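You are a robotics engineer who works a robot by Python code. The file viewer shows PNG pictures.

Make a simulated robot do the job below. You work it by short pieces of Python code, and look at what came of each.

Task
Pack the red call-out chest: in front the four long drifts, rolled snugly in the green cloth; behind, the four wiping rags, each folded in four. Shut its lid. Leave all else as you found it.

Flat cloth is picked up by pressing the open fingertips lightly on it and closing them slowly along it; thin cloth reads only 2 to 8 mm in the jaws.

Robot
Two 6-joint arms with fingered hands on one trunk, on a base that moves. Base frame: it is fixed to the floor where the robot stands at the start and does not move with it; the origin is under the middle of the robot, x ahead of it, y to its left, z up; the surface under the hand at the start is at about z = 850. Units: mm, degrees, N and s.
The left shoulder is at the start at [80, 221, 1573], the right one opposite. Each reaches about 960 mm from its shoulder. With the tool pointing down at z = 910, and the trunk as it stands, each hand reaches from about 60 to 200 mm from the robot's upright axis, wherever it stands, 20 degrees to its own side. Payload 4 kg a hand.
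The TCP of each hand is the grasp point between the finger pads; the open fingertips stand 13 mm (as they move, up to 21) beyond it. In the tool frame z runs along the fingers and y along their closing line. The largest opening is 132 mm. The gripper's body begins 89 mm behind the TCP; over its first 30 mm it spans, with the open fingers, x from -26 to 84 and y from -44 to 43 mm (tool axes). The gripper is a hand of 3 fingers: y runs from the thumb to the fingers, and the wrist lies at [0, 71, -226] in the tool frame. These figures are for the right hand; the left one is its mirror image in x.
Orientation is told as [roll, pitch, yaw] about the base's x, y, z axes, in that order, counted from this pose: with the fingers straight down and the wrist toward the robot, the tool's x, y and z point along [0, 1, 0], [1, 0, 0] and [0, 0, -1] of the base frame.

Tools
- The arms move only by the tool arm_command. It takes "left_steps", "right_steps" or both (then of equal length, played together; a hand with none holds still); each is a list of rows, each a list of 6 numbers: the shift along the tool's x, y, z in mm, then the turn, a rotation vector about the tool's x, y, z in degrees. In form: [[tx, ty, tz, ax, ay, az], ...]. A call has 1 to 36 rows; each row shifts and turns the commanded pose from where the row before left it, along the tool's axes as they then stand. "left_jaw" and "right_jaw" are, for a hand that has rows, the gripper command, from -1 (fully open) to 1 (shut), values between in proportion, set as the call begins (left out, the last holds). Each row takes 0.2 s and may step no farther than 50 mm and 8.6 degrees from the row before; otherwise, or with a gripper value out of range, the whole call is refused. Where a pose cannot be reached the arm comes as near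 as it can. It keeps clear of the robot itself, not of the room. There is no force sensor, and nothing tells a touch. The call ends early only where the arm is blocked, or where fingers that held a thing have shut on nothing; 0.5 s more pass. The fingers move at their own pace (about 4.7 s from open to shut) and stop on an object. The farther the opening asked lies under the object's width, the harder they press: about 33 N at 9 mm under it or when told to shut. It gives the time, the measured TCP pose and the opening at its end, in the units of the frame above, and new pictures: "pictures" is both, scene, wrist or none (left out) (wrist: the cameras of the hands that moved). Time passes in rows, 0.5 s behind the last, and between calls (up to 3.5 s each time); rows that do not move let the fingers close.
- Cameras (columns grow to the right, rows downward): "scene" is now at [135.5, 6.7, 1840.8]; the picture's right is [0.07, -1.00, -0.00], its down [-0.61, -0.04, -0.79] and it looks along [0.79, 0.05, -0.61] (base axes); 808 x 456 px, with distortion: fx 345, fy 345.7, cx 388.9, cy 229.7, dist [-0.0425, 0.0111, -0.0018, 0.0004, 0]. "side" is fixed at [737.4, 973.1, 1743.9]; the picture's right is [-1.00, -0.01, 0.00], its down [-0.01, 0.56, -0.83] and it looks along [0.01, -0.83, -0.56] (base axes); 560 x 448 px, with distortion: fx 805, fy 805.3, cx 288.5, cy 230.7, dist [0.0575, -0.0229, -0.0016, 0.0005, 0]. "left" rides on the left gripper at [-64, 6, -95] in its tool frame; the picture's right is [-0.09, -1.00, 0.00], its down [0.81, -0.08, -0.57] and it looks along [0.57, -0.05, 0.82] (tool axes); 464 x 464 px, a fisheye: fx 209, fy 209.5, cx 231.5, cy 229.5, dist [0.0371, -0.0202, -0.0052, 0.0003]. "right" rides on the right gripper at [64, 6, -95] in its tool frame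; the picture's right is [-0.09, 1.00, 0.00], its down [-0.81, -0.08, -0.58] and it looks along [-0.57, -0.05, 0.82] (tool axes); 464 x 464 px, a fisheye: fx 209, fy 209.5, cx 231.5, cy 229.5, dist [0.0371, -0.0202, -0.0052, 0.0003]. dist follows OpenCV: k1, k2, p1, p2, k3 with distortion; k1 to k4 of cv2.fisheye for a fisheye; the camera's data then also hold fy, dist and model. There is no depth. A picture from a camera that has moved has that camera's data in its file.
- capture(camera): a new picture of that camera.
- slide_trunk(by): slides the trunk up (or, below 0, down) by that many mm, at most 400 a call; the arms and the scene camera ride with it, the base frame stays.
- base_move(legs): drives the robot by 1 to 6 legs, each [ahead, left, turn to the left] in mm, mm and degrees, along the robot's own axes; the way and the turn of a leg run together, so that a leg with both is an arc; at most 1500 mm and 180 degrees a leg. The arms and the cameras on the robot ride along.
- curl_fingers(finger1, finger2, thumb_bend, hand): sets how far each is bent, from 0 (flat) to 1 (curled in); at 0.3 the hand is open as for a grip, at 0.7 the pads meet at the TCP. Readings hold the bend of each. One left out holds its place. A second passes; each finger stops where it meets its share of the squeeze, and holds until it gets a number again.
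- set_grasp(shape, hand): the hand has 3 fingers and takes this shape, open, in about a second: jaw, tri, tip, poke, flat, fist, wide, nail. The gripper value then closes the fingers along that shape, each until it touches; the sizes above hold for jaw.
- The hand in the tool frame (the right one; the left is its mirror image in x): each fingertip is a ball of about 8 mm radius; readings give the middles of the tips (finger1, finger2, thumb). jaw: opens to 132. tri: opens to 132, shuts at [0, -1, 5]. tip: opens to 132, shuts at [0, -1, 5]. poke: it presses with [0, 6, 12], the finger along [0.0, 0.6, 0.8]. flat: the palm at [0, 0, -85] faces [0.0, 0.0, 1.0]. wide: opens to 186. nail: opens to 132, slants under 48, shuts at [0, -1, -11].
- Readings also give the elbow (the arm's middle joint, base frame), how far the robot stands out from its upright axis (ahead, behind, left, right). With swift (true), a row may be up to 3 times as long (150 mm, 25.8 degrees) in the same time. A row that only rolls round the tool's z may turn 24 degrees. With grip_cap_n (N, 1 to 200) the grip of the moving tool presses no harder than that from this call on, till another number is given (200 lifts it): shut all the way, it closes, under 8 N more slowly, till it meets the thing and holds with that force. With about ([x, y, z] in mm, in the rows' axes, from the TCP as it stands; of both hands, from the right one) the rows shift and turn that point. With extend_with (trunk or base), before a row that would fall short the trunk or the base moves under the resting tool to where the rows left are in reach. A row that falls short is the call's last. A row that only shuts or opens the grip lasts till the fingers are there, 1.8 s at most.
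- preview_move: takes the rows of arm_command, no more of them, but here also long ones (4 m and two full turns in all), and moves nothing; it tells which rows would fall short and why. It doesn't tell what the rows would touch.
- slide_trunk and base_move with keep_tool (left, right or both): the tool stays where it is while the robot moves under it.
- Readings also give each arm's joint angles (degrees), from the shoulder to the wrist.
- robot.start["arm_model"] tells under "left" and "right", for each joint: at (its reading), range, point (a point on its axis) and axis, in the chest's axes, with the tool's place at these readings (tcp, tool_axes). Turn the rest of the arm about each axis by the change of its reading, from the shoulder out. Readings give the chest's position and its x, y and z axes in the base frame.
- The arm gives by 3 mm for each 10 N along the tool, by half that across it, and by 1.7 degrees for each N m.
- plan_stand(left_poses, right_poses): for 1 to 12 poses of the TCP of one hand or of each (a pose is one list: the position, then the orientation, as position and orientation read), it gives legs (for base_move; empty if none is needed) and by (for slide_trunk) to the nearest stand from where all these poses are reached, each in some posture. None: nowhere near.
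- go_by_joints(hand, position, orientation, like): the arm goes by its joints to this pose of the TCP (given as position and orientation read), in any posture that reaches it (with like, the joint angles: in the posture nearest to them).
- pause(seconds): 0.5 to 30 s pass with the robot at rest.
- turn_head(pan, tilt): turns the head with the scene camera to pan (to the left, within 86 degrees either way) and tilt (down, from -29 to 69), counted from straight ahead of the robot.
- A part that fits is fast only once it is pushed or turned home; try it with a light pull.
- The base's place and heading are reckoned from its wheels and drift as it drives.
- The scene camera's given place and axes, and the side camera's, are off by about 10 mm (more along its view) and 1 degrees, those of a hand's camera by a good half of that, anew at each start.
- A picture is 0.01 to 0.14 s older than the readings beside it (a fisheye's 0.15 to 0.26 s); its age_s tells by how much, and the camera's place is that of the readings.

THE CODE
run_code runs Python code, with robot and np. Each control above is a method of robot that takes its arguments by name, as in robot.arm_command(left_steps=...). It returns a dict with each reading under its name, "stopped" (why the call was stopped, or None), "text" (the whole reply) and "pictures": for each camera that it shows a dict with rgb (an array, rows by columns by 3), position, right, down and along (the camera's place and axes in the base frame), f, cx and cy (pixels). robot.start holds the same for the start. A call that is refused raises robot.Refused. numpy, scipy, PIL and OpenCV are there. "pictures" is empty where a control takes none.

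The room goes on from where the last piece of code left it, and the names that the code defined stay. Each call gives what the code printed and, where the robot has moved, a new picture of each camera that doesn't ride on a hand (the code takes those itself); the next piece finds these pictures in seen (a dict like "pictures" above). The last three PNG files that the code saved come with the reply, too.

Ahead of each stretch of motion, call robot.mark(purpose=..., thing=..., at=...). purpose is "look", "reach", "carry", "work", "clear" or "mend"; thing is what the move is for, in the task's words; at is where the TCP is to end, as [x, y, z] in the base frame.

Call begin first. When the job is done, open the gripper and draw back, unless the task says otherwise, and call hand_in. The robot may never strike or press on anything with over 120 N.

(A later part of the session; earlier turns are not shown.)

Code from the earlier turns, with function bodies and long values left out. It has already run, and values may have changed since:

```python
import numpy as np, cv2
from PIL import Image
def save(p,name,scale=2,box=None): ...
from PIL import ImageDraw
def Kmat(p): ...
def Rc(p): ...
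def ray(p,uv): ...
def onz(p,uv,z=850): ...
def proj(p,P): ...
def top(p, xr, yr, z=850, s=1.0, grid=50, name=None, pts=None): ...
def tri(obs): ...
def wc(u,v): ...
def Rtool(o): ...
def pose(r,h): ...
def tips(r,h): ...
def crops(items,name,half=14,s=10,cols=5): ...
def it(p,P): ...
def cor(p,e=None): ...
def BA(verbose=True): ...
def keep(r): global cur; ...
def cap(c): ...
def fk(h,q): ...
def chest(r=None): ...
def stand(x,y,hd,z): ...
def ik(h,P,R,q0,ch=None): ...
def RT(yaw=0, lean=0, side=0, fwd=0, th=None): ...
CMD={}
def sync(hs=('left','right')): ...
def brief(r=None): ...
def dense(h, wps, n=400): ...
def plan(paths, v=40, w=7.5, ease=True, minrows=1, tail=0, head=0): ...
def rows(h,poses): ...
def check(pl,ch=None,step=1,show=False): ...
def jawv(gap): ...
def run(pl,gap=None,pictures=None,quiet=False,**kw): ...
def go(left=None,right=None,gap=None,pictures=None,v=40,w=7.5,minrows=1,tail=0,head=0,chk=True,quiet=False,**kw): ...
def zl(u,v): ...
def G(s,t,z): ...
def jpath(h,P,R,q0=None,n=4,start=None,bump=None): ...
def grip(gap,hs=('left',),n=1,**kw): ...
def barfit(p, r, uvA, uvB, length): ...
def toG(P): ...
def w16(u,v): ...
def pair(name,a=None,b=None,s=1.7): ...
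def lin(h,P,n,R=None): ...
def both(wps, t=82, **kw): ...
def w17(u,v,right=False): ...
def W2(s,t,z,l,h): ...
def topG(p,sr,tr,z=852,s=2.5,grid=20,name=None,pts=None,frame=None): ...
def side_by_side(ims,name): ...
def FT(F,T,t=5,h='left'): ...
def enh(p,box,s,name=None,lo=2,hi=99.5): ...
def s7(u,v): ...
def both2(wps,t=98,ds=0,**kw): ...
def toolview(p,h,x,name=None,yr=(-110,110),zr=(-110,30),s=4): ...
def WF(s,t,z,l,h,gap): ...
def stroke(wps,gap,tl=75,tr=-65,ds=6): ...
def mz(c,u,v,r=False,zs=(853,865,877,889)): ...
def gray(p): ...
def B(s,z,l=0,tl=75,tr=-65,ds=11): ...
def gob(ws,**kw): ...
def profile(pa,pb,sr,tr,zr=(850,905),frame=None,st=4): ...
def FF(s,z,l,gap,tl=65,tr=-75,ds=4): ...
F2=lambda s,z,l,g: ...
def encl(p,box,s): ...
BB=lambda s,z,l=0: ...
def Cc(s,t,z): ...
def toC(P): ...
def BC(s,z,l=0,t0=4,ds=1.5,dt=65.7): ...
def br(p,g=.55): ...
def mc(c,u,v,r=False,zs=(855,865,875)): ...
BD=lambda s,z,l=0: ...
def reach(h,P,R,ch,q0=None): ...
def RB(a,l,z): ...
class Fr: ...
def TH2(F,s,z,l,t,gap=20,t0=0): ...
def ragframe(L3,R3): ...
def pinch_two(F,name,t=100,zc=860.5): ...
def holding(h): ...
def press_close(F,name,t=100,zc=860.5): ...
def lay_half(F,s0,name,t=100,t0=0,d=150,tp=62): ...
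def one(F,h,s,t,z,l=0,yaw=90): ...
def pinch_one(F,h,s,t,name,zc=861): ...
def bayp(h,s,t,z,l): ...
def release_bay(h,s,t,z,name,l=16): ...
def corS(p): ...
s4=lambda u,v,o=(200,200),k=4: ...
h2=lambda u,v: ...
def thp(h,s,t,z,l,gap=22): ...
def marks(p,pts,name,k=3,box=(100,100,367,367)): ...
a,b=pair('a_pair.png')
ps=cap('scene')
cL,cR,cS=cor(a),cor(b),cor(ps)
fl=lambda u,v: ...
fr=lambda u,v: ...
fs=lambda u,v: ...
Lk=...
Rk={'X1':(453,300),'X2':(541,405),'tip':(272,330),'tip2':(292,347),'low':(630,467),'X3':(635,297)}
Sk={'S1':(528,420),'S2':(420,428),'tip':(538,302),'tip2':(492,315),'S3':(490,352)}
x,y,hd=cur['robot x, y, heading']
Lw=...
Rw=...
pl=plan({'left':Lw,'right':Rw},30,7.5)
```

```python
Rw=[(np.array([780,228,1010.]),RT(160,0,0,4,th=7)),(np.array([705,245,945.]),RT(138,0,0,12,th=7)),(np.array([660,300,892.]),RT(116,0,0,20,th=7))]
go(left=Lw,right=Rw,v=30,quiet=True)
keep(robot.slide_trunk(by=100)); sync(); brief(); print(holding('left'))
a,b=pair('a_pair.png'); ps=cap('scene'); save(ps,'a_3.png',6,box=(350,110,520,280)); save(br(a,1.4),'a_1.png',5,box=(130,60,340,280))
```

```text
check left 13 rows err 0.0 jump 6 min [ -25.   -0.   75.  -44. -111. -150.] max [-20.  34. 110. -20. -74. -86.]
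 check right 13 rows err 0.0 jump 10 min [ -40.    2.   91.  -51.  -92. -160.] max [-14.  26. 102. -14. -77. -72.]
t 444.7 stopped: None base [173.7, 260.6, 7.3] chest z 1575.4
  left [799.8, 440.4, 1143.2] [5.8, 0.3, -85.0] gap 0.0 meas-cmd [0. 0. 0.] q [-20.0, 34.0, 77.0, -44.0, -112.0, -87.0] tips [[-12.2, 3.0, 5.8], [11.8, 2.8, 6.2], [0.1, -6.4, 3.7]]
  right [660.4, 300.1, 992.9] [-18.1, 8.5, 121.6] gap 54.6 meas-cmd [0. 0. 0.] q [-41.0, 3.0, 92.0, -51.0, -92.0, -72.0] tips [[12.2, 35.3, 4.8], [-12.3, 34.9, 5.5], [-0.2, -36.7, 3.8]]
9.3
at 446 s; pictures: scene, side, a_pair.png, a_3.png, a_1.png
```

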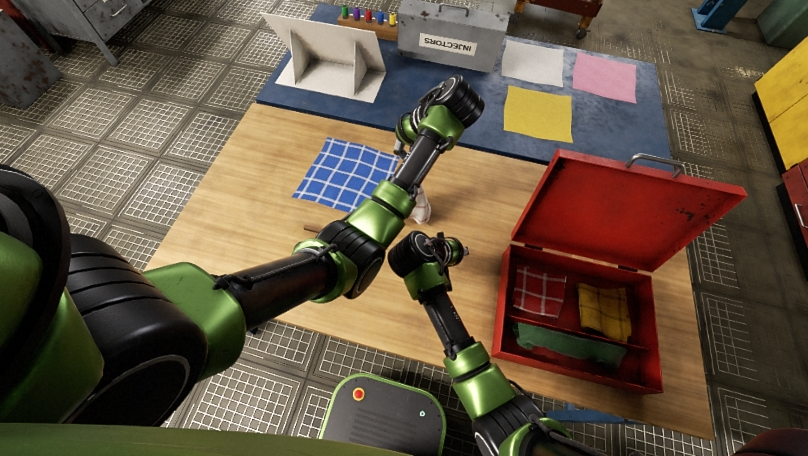

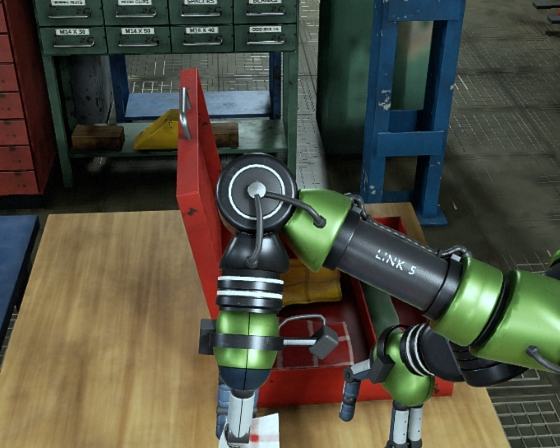

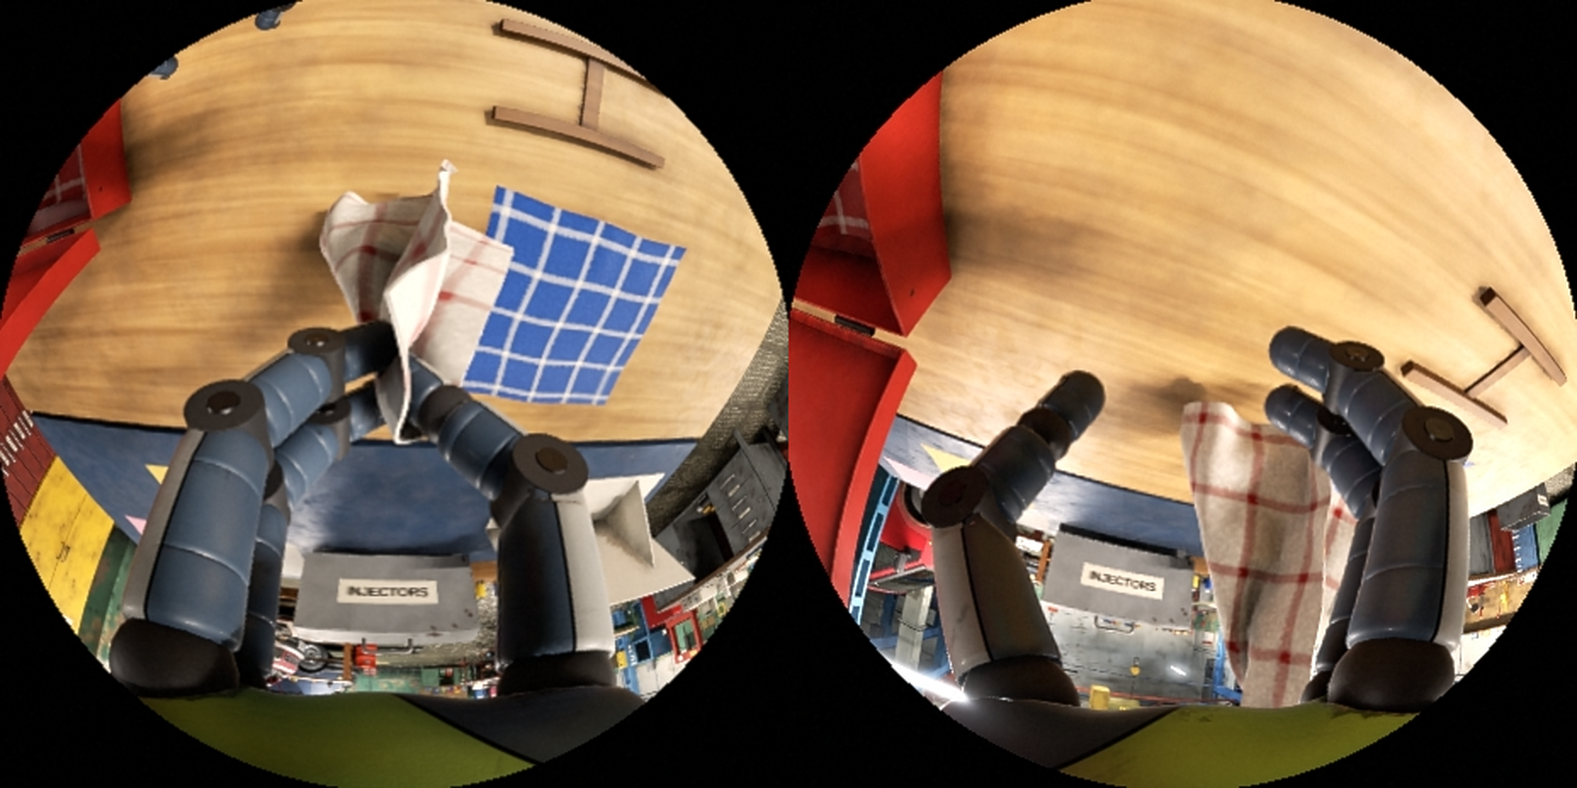

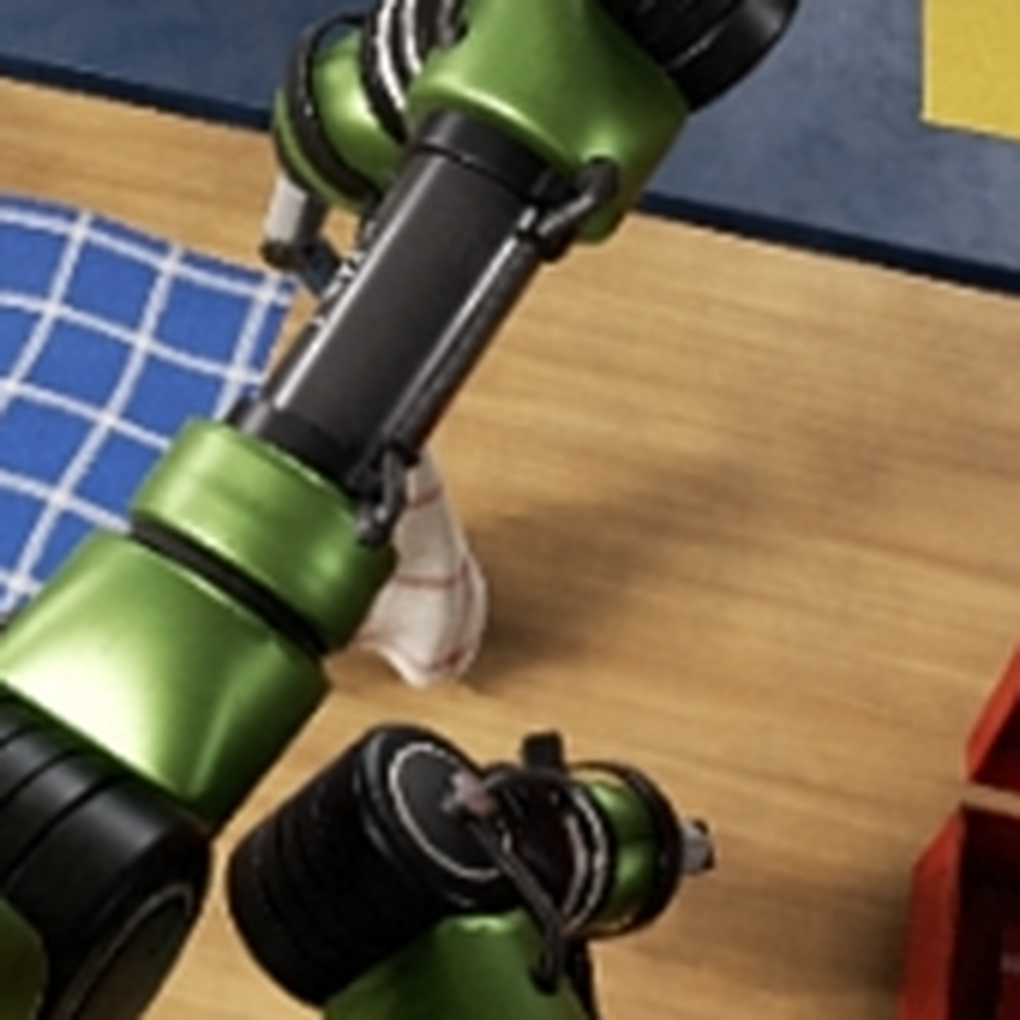

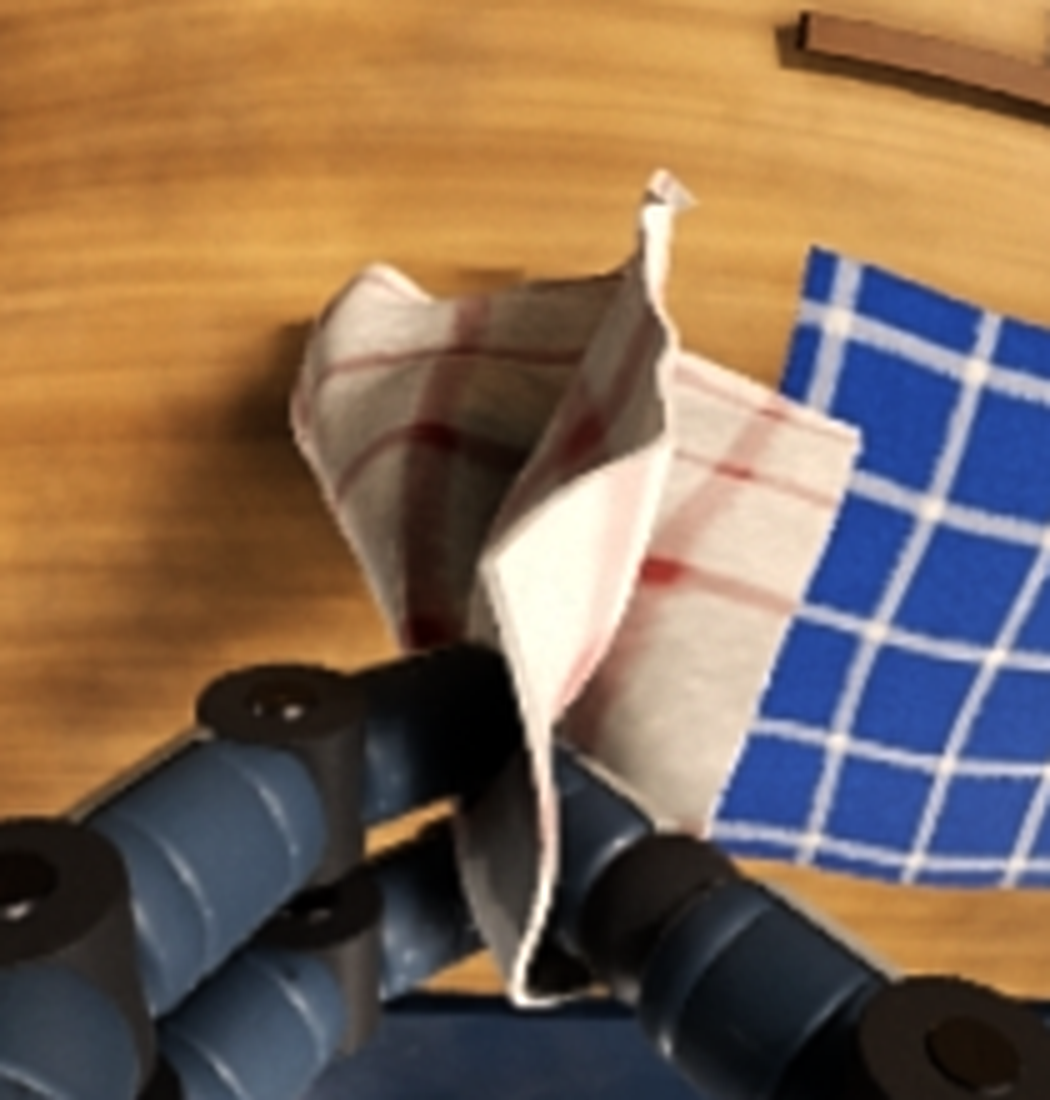

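```python
cL,cR,cS=cor(a),cor(b),cor(ps)
im=Image.fromarray(br(b,0.8)['rgb']).resize((464*5,464*5),Image.LANCZOS); d=ImageDraw.Draw(im)
fl=lambda u,v:s4(u,v,(130,60),5)
cols=['cyan','lime','magenta','yellow','blue']
for (u,c_) in zip([(660,172),(695,203),(652,250),(672,345),(668,435)],cols):
    for z in range(860,1141,20):
        P=onz(cL,fl(*u),z)[0]; w=(proj(cR,P[None])[0]+.5)*5; d.ellipse([w[0]-3,w[1]-3,w[0]+3,w[1]+3],outline=c_)
        if c_=='cyan' and z%40==20: d.text((w[0]+5,w[1]),str(z),fill='white')
    print(u,[onz(cL,fl(*u),z)[0].round().tolist() for z in(880,920,960,1000,1060)])
im.crop((1050,1080,1850,2120)).save('a_2.png')
```

```text
(660, 172) [[744.0, 479.0, 880.0], [742.0, 473.0, 920.0], [740.0, 467.0, 960.0], [738.0, 462.0, 1000.0], [735.0, 453.0, 1060.0]]
(695, 203) [[751.0, 492.0, 880.0], [748.0, 485.0, 920.0], [745.0, 478.0, 960.0], [743.0, 470.0, 1000.0], [738.0, 460.0, 1060.0]]
(652, 250) [[770.0, 482.0, 880.0], [765.0, 476.0, 920.0], [760.0, 470.0, 960.0], [755.0, 464.0, 1000.0], [747.0, 455.0, 1060.0]]
(672, 345) [[800.0, 496.0, 880.0], [791.0, 488.0, 920.0], [783.0, 481.0, 960.0], [775.0, 473.0, 1000.0], [762.0, 462.0, 1060.0]]
(668, 435) [[831.0, 502.0, 880.0], [819.0, 494.0, 920.0], [807.0, 486.0, 960.0], [795.0, 477.0, 1000.0], [777.0, 465.0, 1060.0]]
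at 446 s; pictures: a_2.png
```

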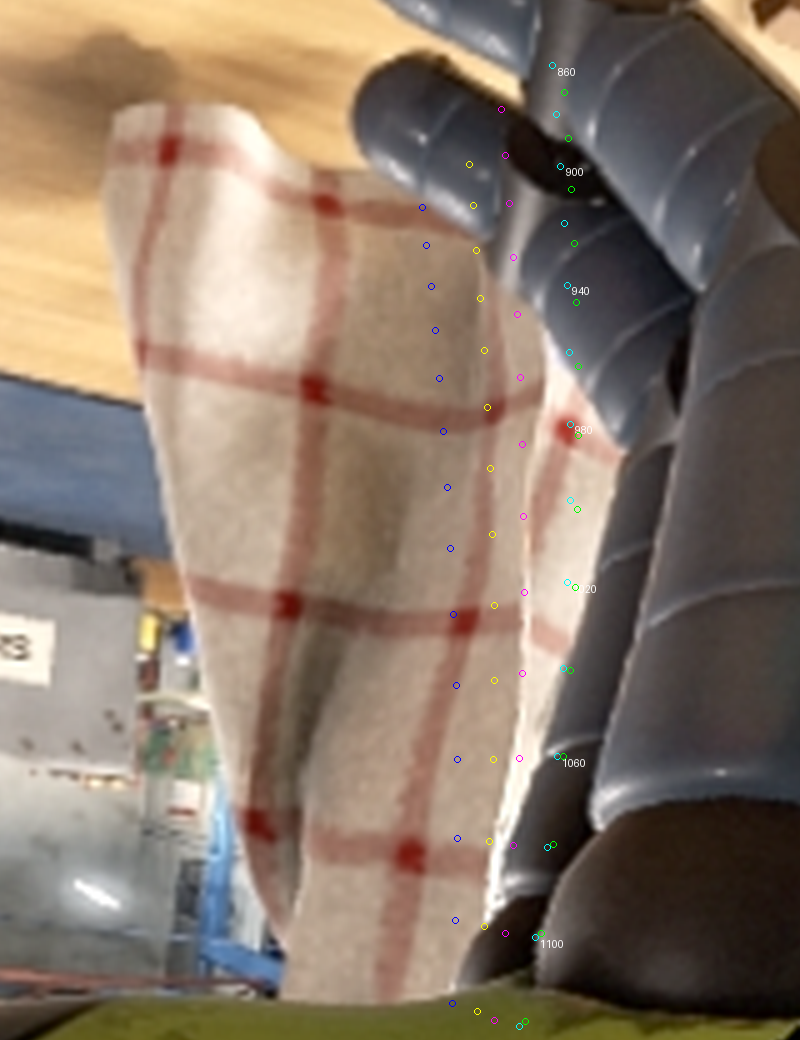

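```python
Rp=RT(90,0,0,45,th=0); Pp=np.array([767,463,945.])
print(Rp[:,2].round(2)); print(ik('right',Pp,Rp,cur['right_joint angles']))
robot.mark(purpose='reach',thing='white wiping rag',at=Pp.round().tolist())
go(right=[(np.array([680,385,985.]),RT(103,0,0,34,th=3)),(Pp+[-55,3,18],Rp)],gap={'right':44},v=28,tail=1)
a,b=pair('a_pair.png')
marks(b,[Pp+Rp@np.array(v) for v in ([12,31,5],[-12,31,5],[0,-31,4])]+[[743,475,905],[752,468,960],[753,461,1020]],'a_2.png',3,(80,80,400,420))
marks(a,[Pp+Rp@np.array(v) for v in ([12,31,5],[-12,31,5],[0,-31,4])],'a_1.png',6,(170,40,330,200))
```

```text
[ 0.71  0.   -0.71]
(array([-47.14362865,  44.88052394,   0.        ,  12.11479882,
       -54.56070261, -78.18922559,   1.90116529]), np.float64(20.02695072512949), array([ 444.92124736,  289.28178917, 1336.9648555 ]), array([ 599.89926355,  505.81409574, 1119.00663613]))
 check right 9 rows err 0.0 jump 16 min [-53.   5.  21. -55. -98. -67.] max [-42.  41.  89. -52. -90.   1.]
t 449.0 stopped: None base [173.8, 260.6, 7.3] chest z 1575.5
  left [799.5, 440.9, 1143.9] [5.8, 0.2, -85.0] gap 0.0 meas-cmd [-0.3  0.5  0.7] q [-20.0, 34.0, 77.0, -44.0, -112.0, -87.0] tips [[-12.2, 3.0, 5.8], [11.8, 2.8, 6.2], [0.1, -6.4, 3.7]]
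  right [707.8, 457.9, 965.9] [-43.9, 1.0, 91.3] gap 43.3 meas-cmd [-4.2 -8.1  2.9] q [-53.0, 34.0, 36.0, -53.0, -94.0, -6.0] tips [[11.6, 29.4, 5.8], [-11.8, 30.2, 3.6], [0.8, -31.2, 4.4]]
at 449 s; pictures: scene, side, a_pair.png, a_2.png, a_1.png
```

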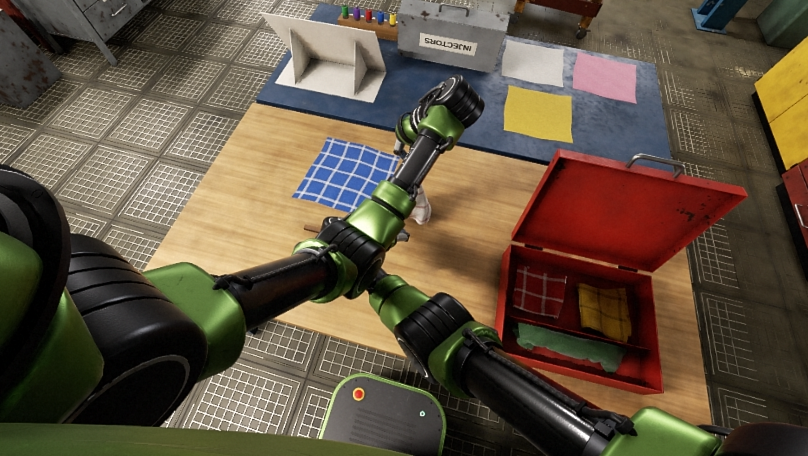

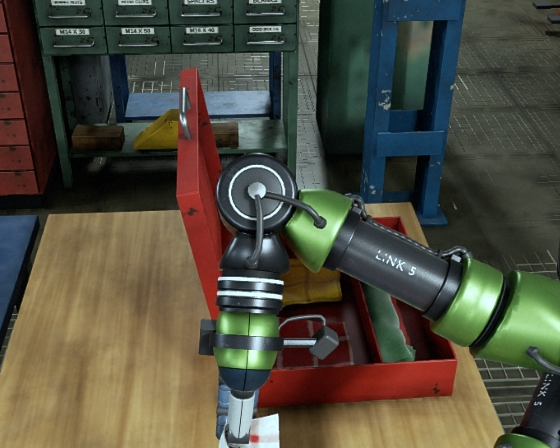

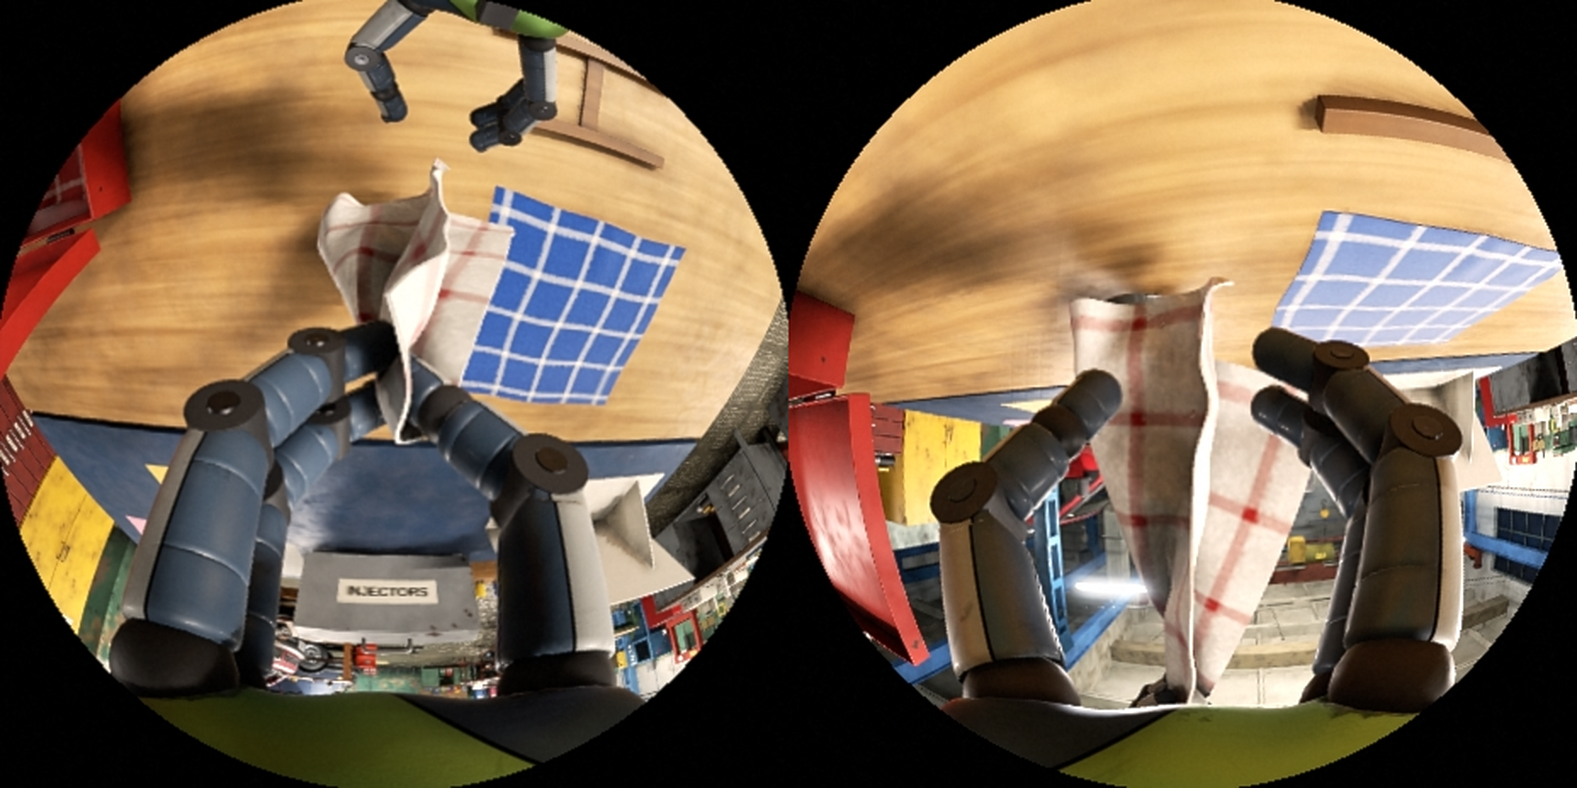

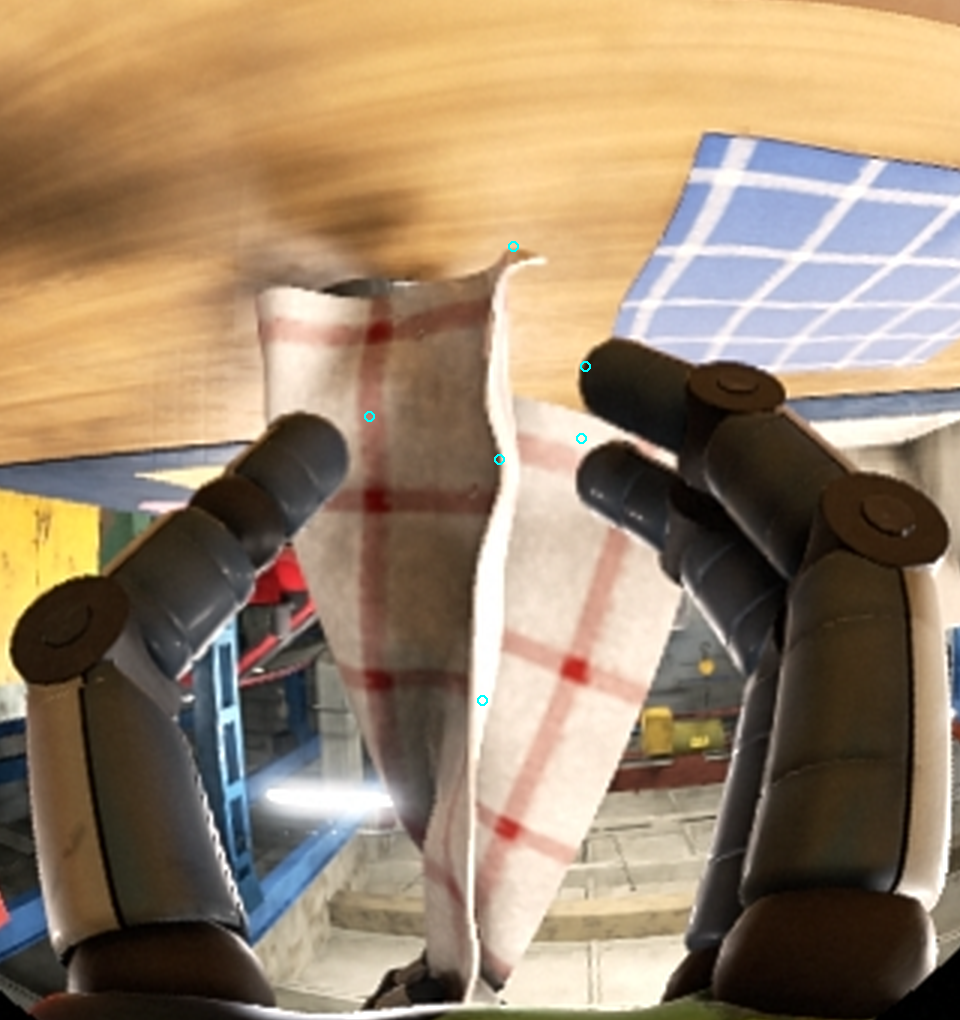

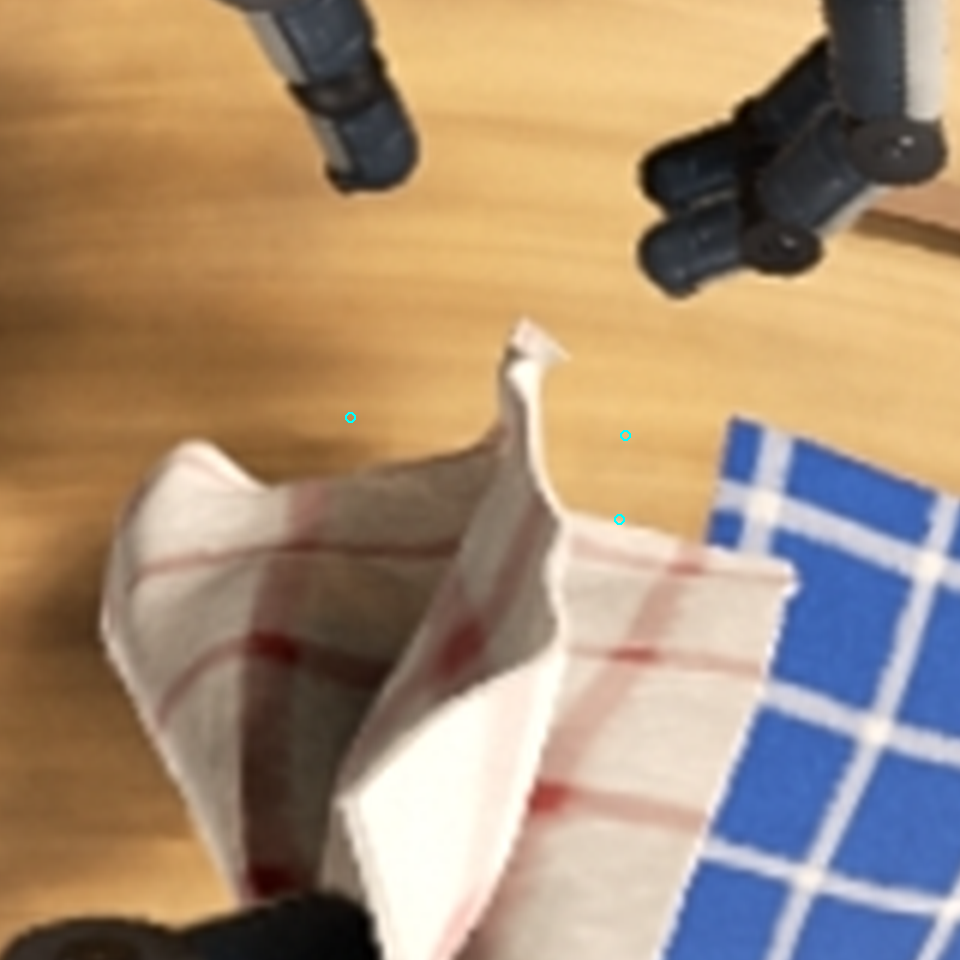

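```python
sync(('right',))
cL,cR=cor(a),cor(b)
P1,e=tri([(cL,s4(568,357,(170,40),6)),(cR,s4(546,261,(80,80),3))]); print('corner',P1.round(1),e)
P2,e=tri([(cL,s4(525,320,(170,40),6)),(cR,s4(510,250,(80,80),3))]); print('knee',P2.round(1),e)
Rp=RT(90,-10,0,45,th=0); sh=np.array([-22,-14,0]); Pp=np.array([767,464,945.])+sh
print(ik('right',Pp,Rp,cur['right_joint angles']))
pl=plan({'left':[(CMD['left'][0]+sh,RT(-92,0,0,7,th=7))],'right':[(Pp,Rp)]},10,4); check(pl)
r=robot.preview_move(left_steps=rows('left',pl['left']),right_steps=rows('right',pl['right'])); print(r['text'][:600])
```

```text
corner [749.1 482.7 906.4] [array([1. , 0.2]), array([-1.8, -0.1])]
knee [742.4 471.6 906.1] [array([1.7, 0.4]), array([-3.2, -0.2])]
(array([-47.33274444,  29.73801862,   0.        ,  39.18606924,
       -53.11266997, -80.16444327,  -7.47148694]), np.float64(1.4133561905964676e-13), array([ 402.23458994,  231.43459879, 1269.17848283]), array([ 579.208044  ,  480.45991944, 1110.81362959]))
 check left 6 rows err 0.0 jump 1 min [ -22.   31.   76.  -44. -114.  -87.] max [ -20.   34.   81.  -44. -112.  -86.]
 check right 6 rows err 0.0 jump 3 min [-52.  30.  34. -53. -92.  -7.] max [-47.  34.  39. -53. -80.  -6.]
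every row is in reach
left fingertips at the last pose, as now bent (base frame): [[767.0, 422.0, 1136.0], [790.0, 426.0, 1139.0], [778.0, 433.0, 1139.0]]
right fingertips at the last pose, as now bent (base frame): [[736.0, 480.0, 938.0], [753.0, 480.0, 955.0], [752.0, 420.0, 939.0]]
at 449 s; pictures: scene, side
```

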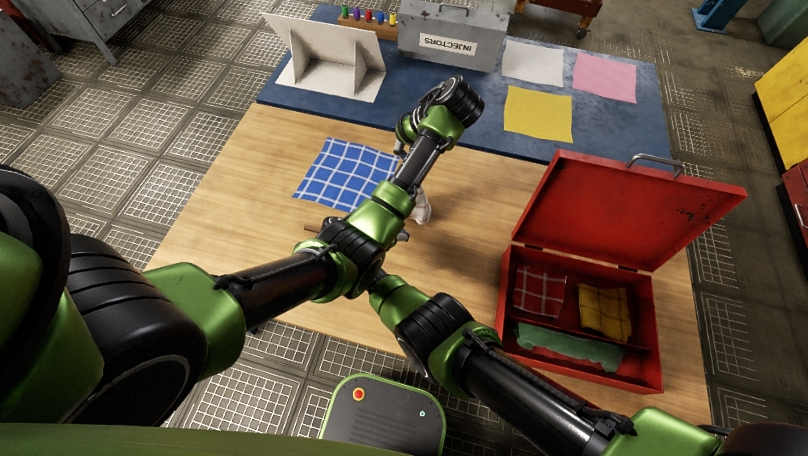

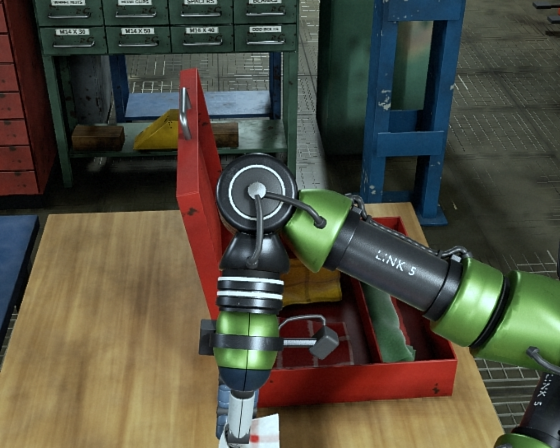

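```python
Pp[2]=941
go(left=[(CMD['left'][0]+sh,RT(-92,0,0,7,th=7))],right=[(Pp,Rp)],v=10,w=4,tail=1)
a,b=pair('a_pair.png')
marks(b,[],'a_2.png',3,(80,80,400,420))
marks(a,[],'a_1.png',6,(170,40,330,200))
```

```text
check left 7 rows err 0.0 jump 1 min [ -22.   31.   76.  -44. -114.  -87.] max [ -20.   34.   81.  -44. -112.  -86.]
 check right 7 rows err 0.0 jump 3 min [-52.  30.  34. -53. -92.  -7.] max [-47.  34.  37. -53. -79.  -6.]
t 451.0 stopped: None base [173.8, 260.6, 7.3] chest z 1575.5
  left [777.6, 426.9, 1143.4] [6.9, 0.0, -85.0] gap 0.0 meas-cmd [-0.2  0.5  0.2] q [-22.0, 30.0, 83.0, -44.0, -114.0, -87.0] tips [[-12.2, 3.0, 5.8], [11.8, 2.8, 6.2], [0.1, -6.4, 3.7]]
  right [744.7, 450.0, 941.8] [-45.6, -7.1, 97.3] gap 43.4 meas-cmd [-0.3  0.   0.8] q [-48.0, 29.0, 40.0, -53.0, -80.0, -7.0] tips [[11.6, 29.4, 5.8], [-11.8, 30.2, 3.6], [0.8, -31.2, 4.4]]
at 452 s; pictures: scene, side, a_pair.png, a_2.png, a_1.png
```

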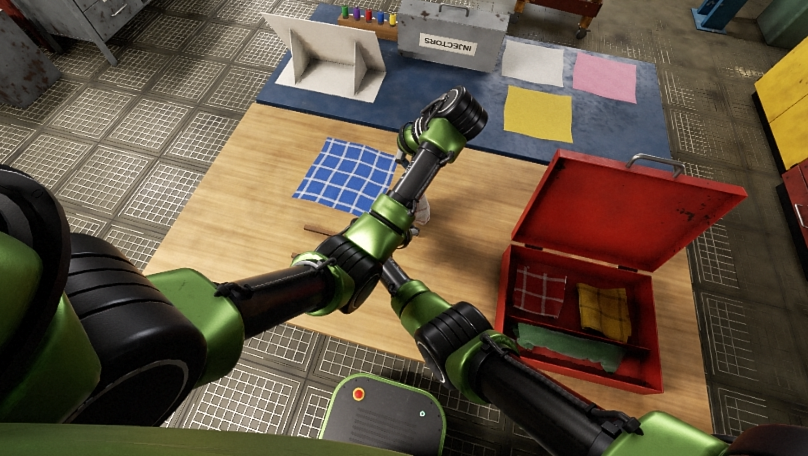

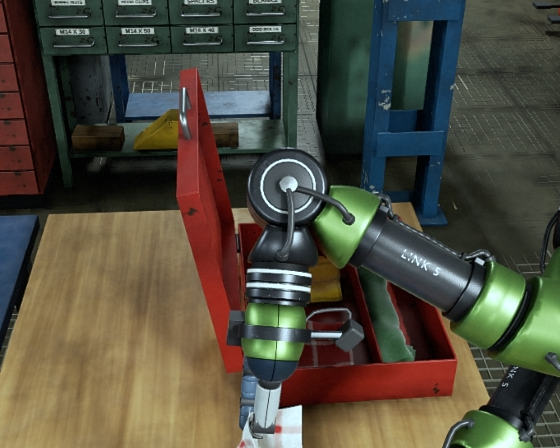

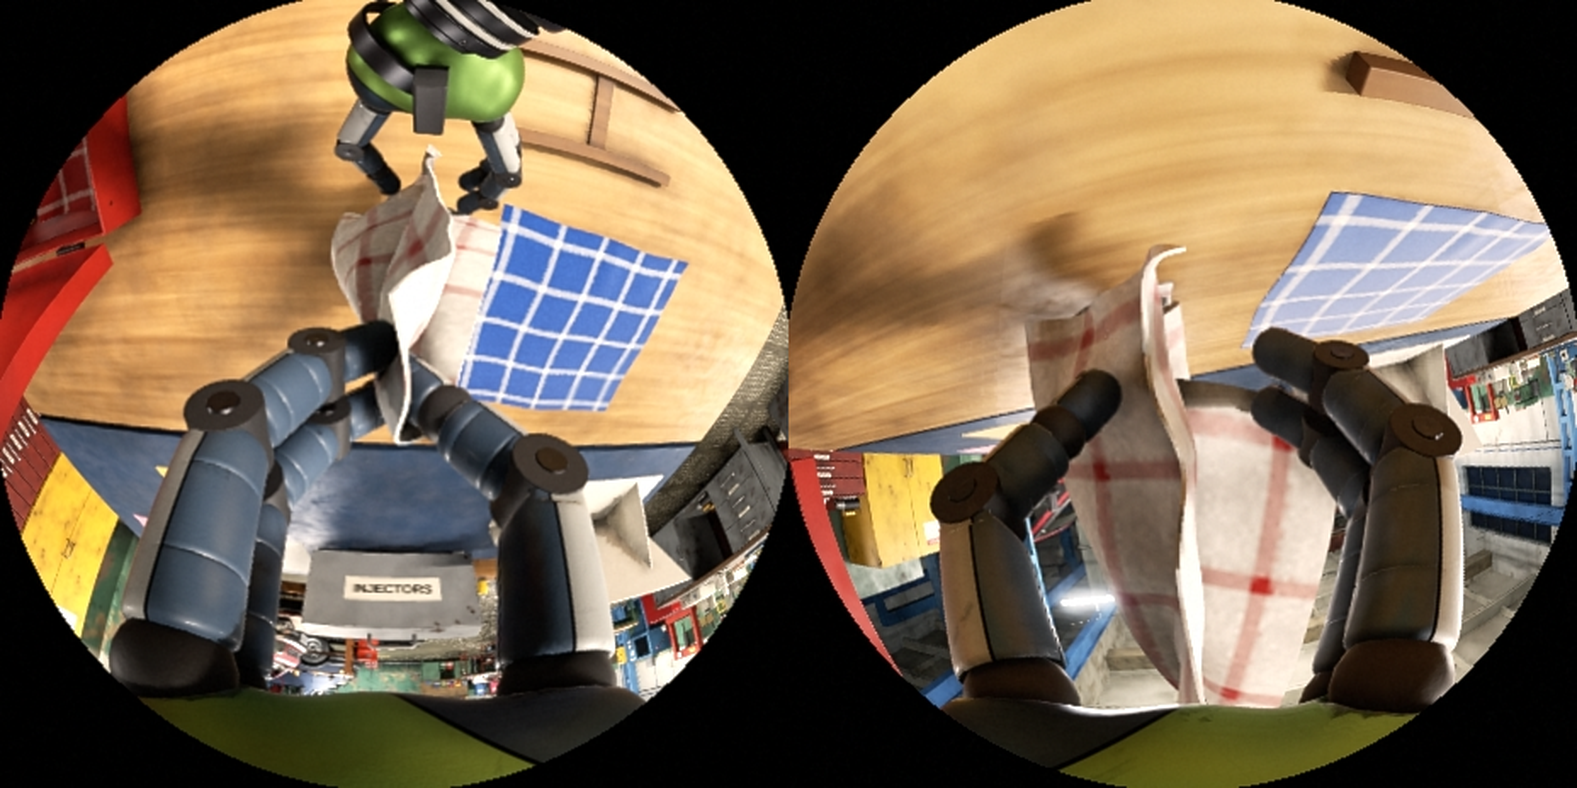

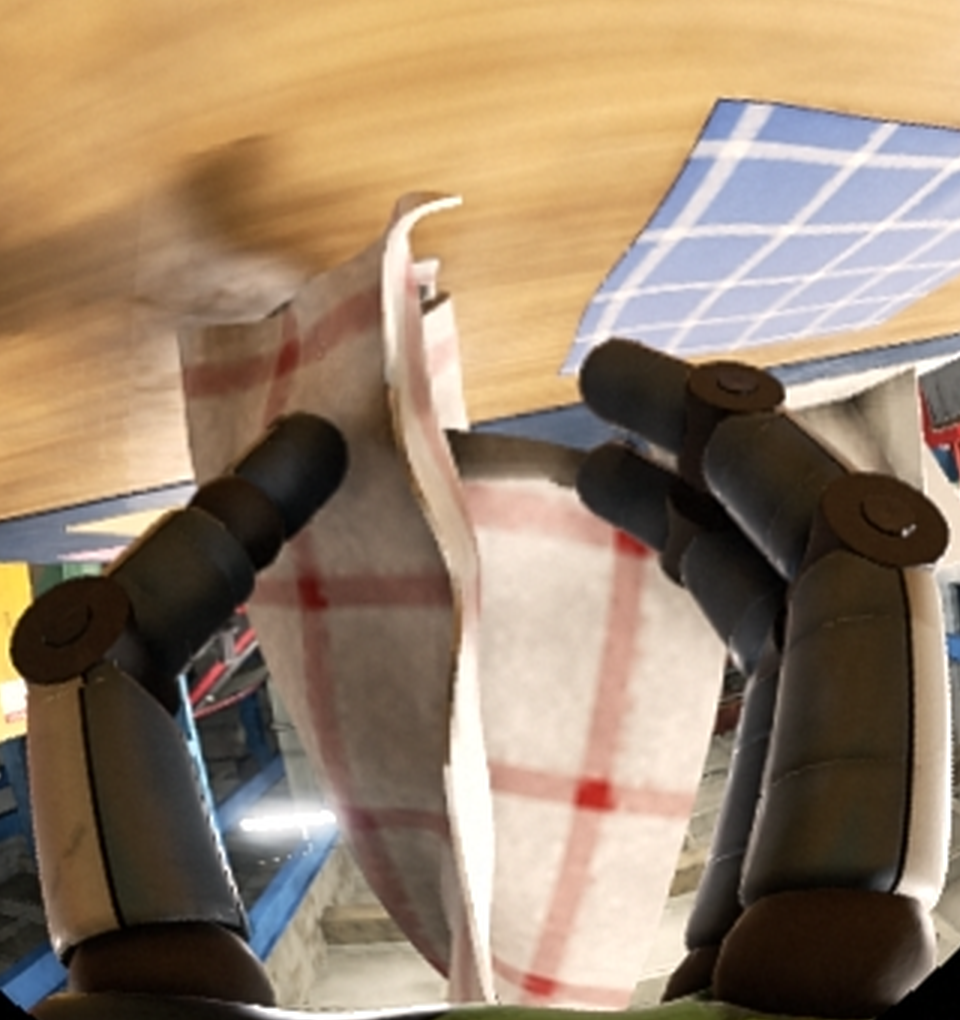

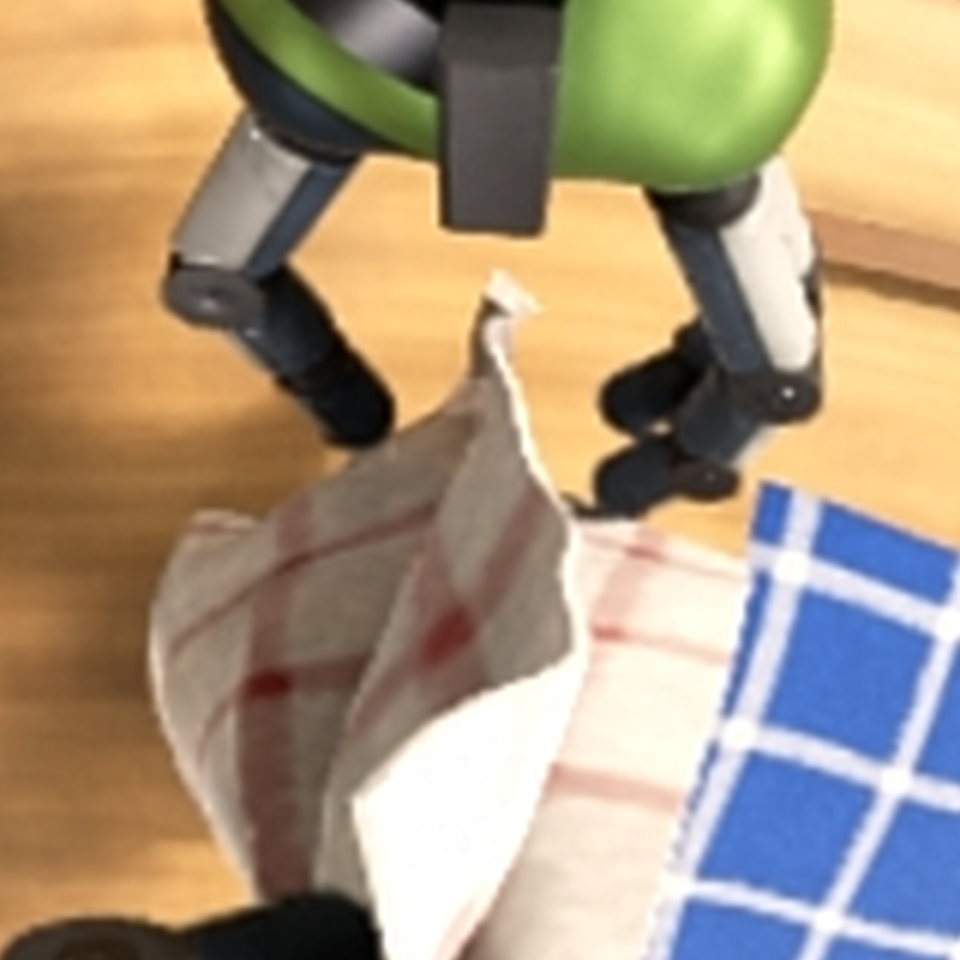

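```python
cL,cR=cor(a),cor(b)
fl=lambda u,v:s4(u,v,(170,40),6); fr=lambda u,v:s4(u,v,(80,80),3)
for n,l_,r_ in [('cross55',(645,551),(632,541)),('cross45',(605,633),(594,795)),('strip edge',(563,497),(470,434)),('strip edge2',(600,510),(560,448)),('corner',(540,309),(461,201)),('line2 row1',(290,555),(288,357))]:
    P,e=tri([(cL,fl(*l_)),(cR,fr(*r_))]); print(n,P.round(1),e)
P,R=pose(cur,'right'); print([(P+R@np.array(v)).round() for v in cur['right_fingertips']]); print([(P+R@np.array(v)).round() for v in ([12,4,5],[-12,4,5],[0,-7,4])])
save(br(b,.7),'a_2.png',9,box=(200,170,330,290))
```

```text
cross55 [762.9 484.8 964.5] [array([ 1.1, -0.1]), array([-2.1,  0.1])]
cross45 [ 766.7  467.8 1019.1] [array([0.9, 0. ]), array([-1.4,  0. ])]
strip edge [761.7 462.1 936.8] [array([-4.5, -0.7]), array([ 9.8, -0.3])]
strip edge2 [761.5 475.4 942.4] [array([-0.8, -0. ]), array([ 1.6, -0.1])]
corner [721.5 457.2 905.3] [array([-0.1, -0. ]), array([ 0.4, -0. ])]
line2 row1 [799.1 411.4 897.7] [array([1.7, 0.6]), array([-3.4,  0.3])]
[array([737., 480., 933.]), array([752., 480., 951.]), array([751., 420., 934.])]
[array([739., 455., 930.]), array([756., 455., 947.]), array([748., 444., 938.])]
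at 452 s; pictures: a_2.png
```

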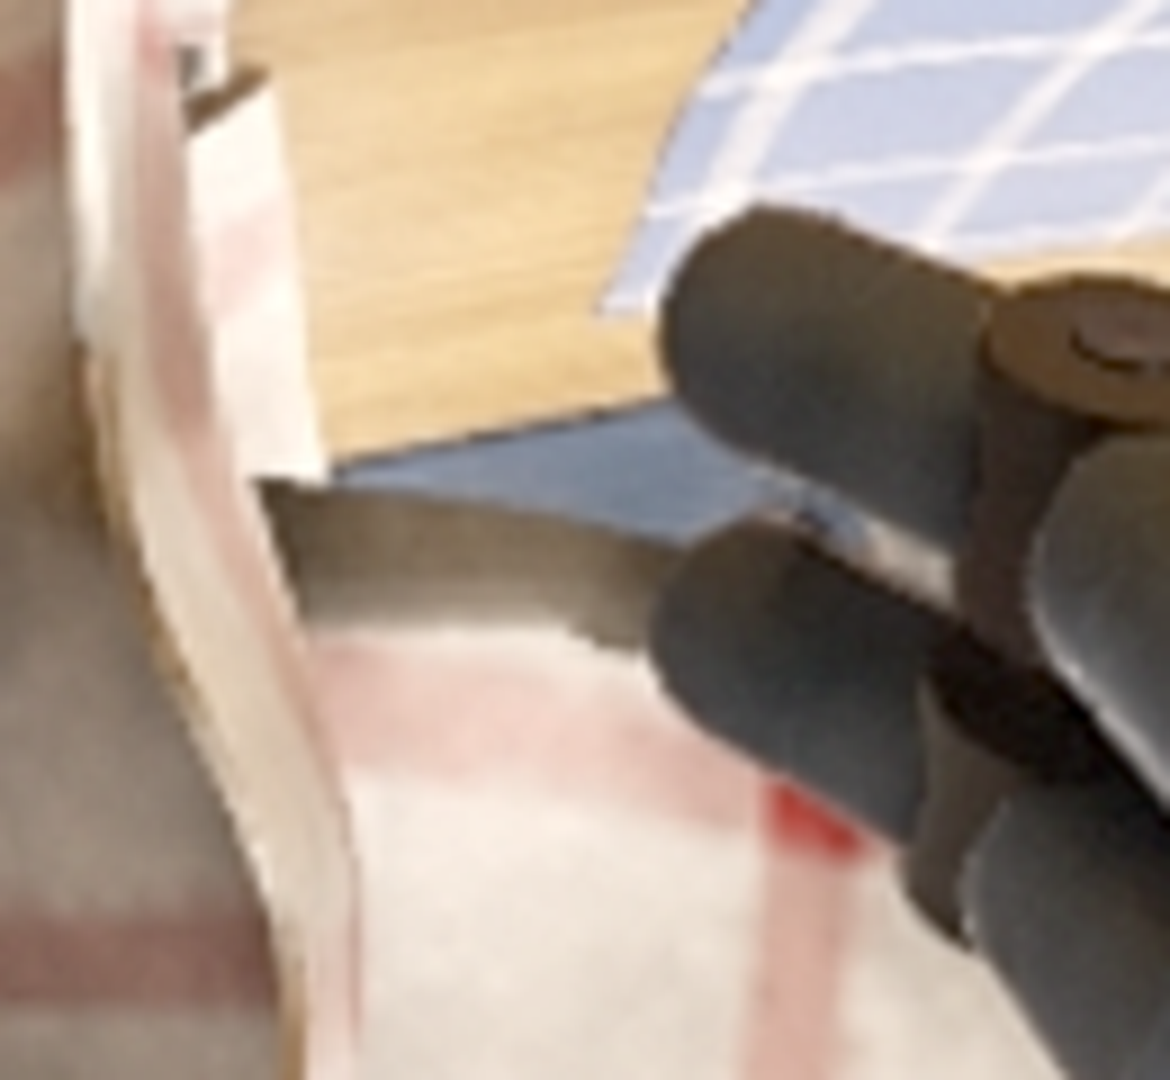

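```python
robot.mark(purpose='work',thing='white wiping rag',at=(Pp+[-6,-2,-2]).round().tolist())
run({'right':lin('right',Pp+[-6,-2,-2],2)+[(Pp+[-6,-2,-2],Rp)]*8},gap=0,grip_cap_n=15); print(holding('right'))
a,b=pair('a_pair.png')
marks(b,[],'a_2.png',3,(80,80,400,420))
marks(a,[],'a_1.png',6,(170,40,330,200))
```

```text
t 454.5 stopped: None base [173.8, 260.6, 7.3] chest z 1575.5
  left [777.7, 427.1, 1143.5] [6.9, 0.0, -85.0] gap 0.0 meas-cmd [-0.1  0.7  0.3] q [-22.0, 30.0, 83.0, -44.0, -114.0, -87.0] tips [[-12.2, 3.0, 5.8], [11.8, 2.8, 6.2], [0.1, -6.4, 3.7]]
  right [739.3, 448.0, 940.0] [-45.6, -7.0, 97.3] gap 0.0 meas-cmd [0.3 0.  1. ] q [-48.0, 28.0, 42.0, -53.0, -81.0, -7.0] tips [[11.8, 5.6, 5.8], [-12.2, 4.4, 6.2], [-0.3, -7.3, 6.1]]
12.3
at 455 s; pictures: scene, side, a_pair.png, a_2.png, a_1.png
```

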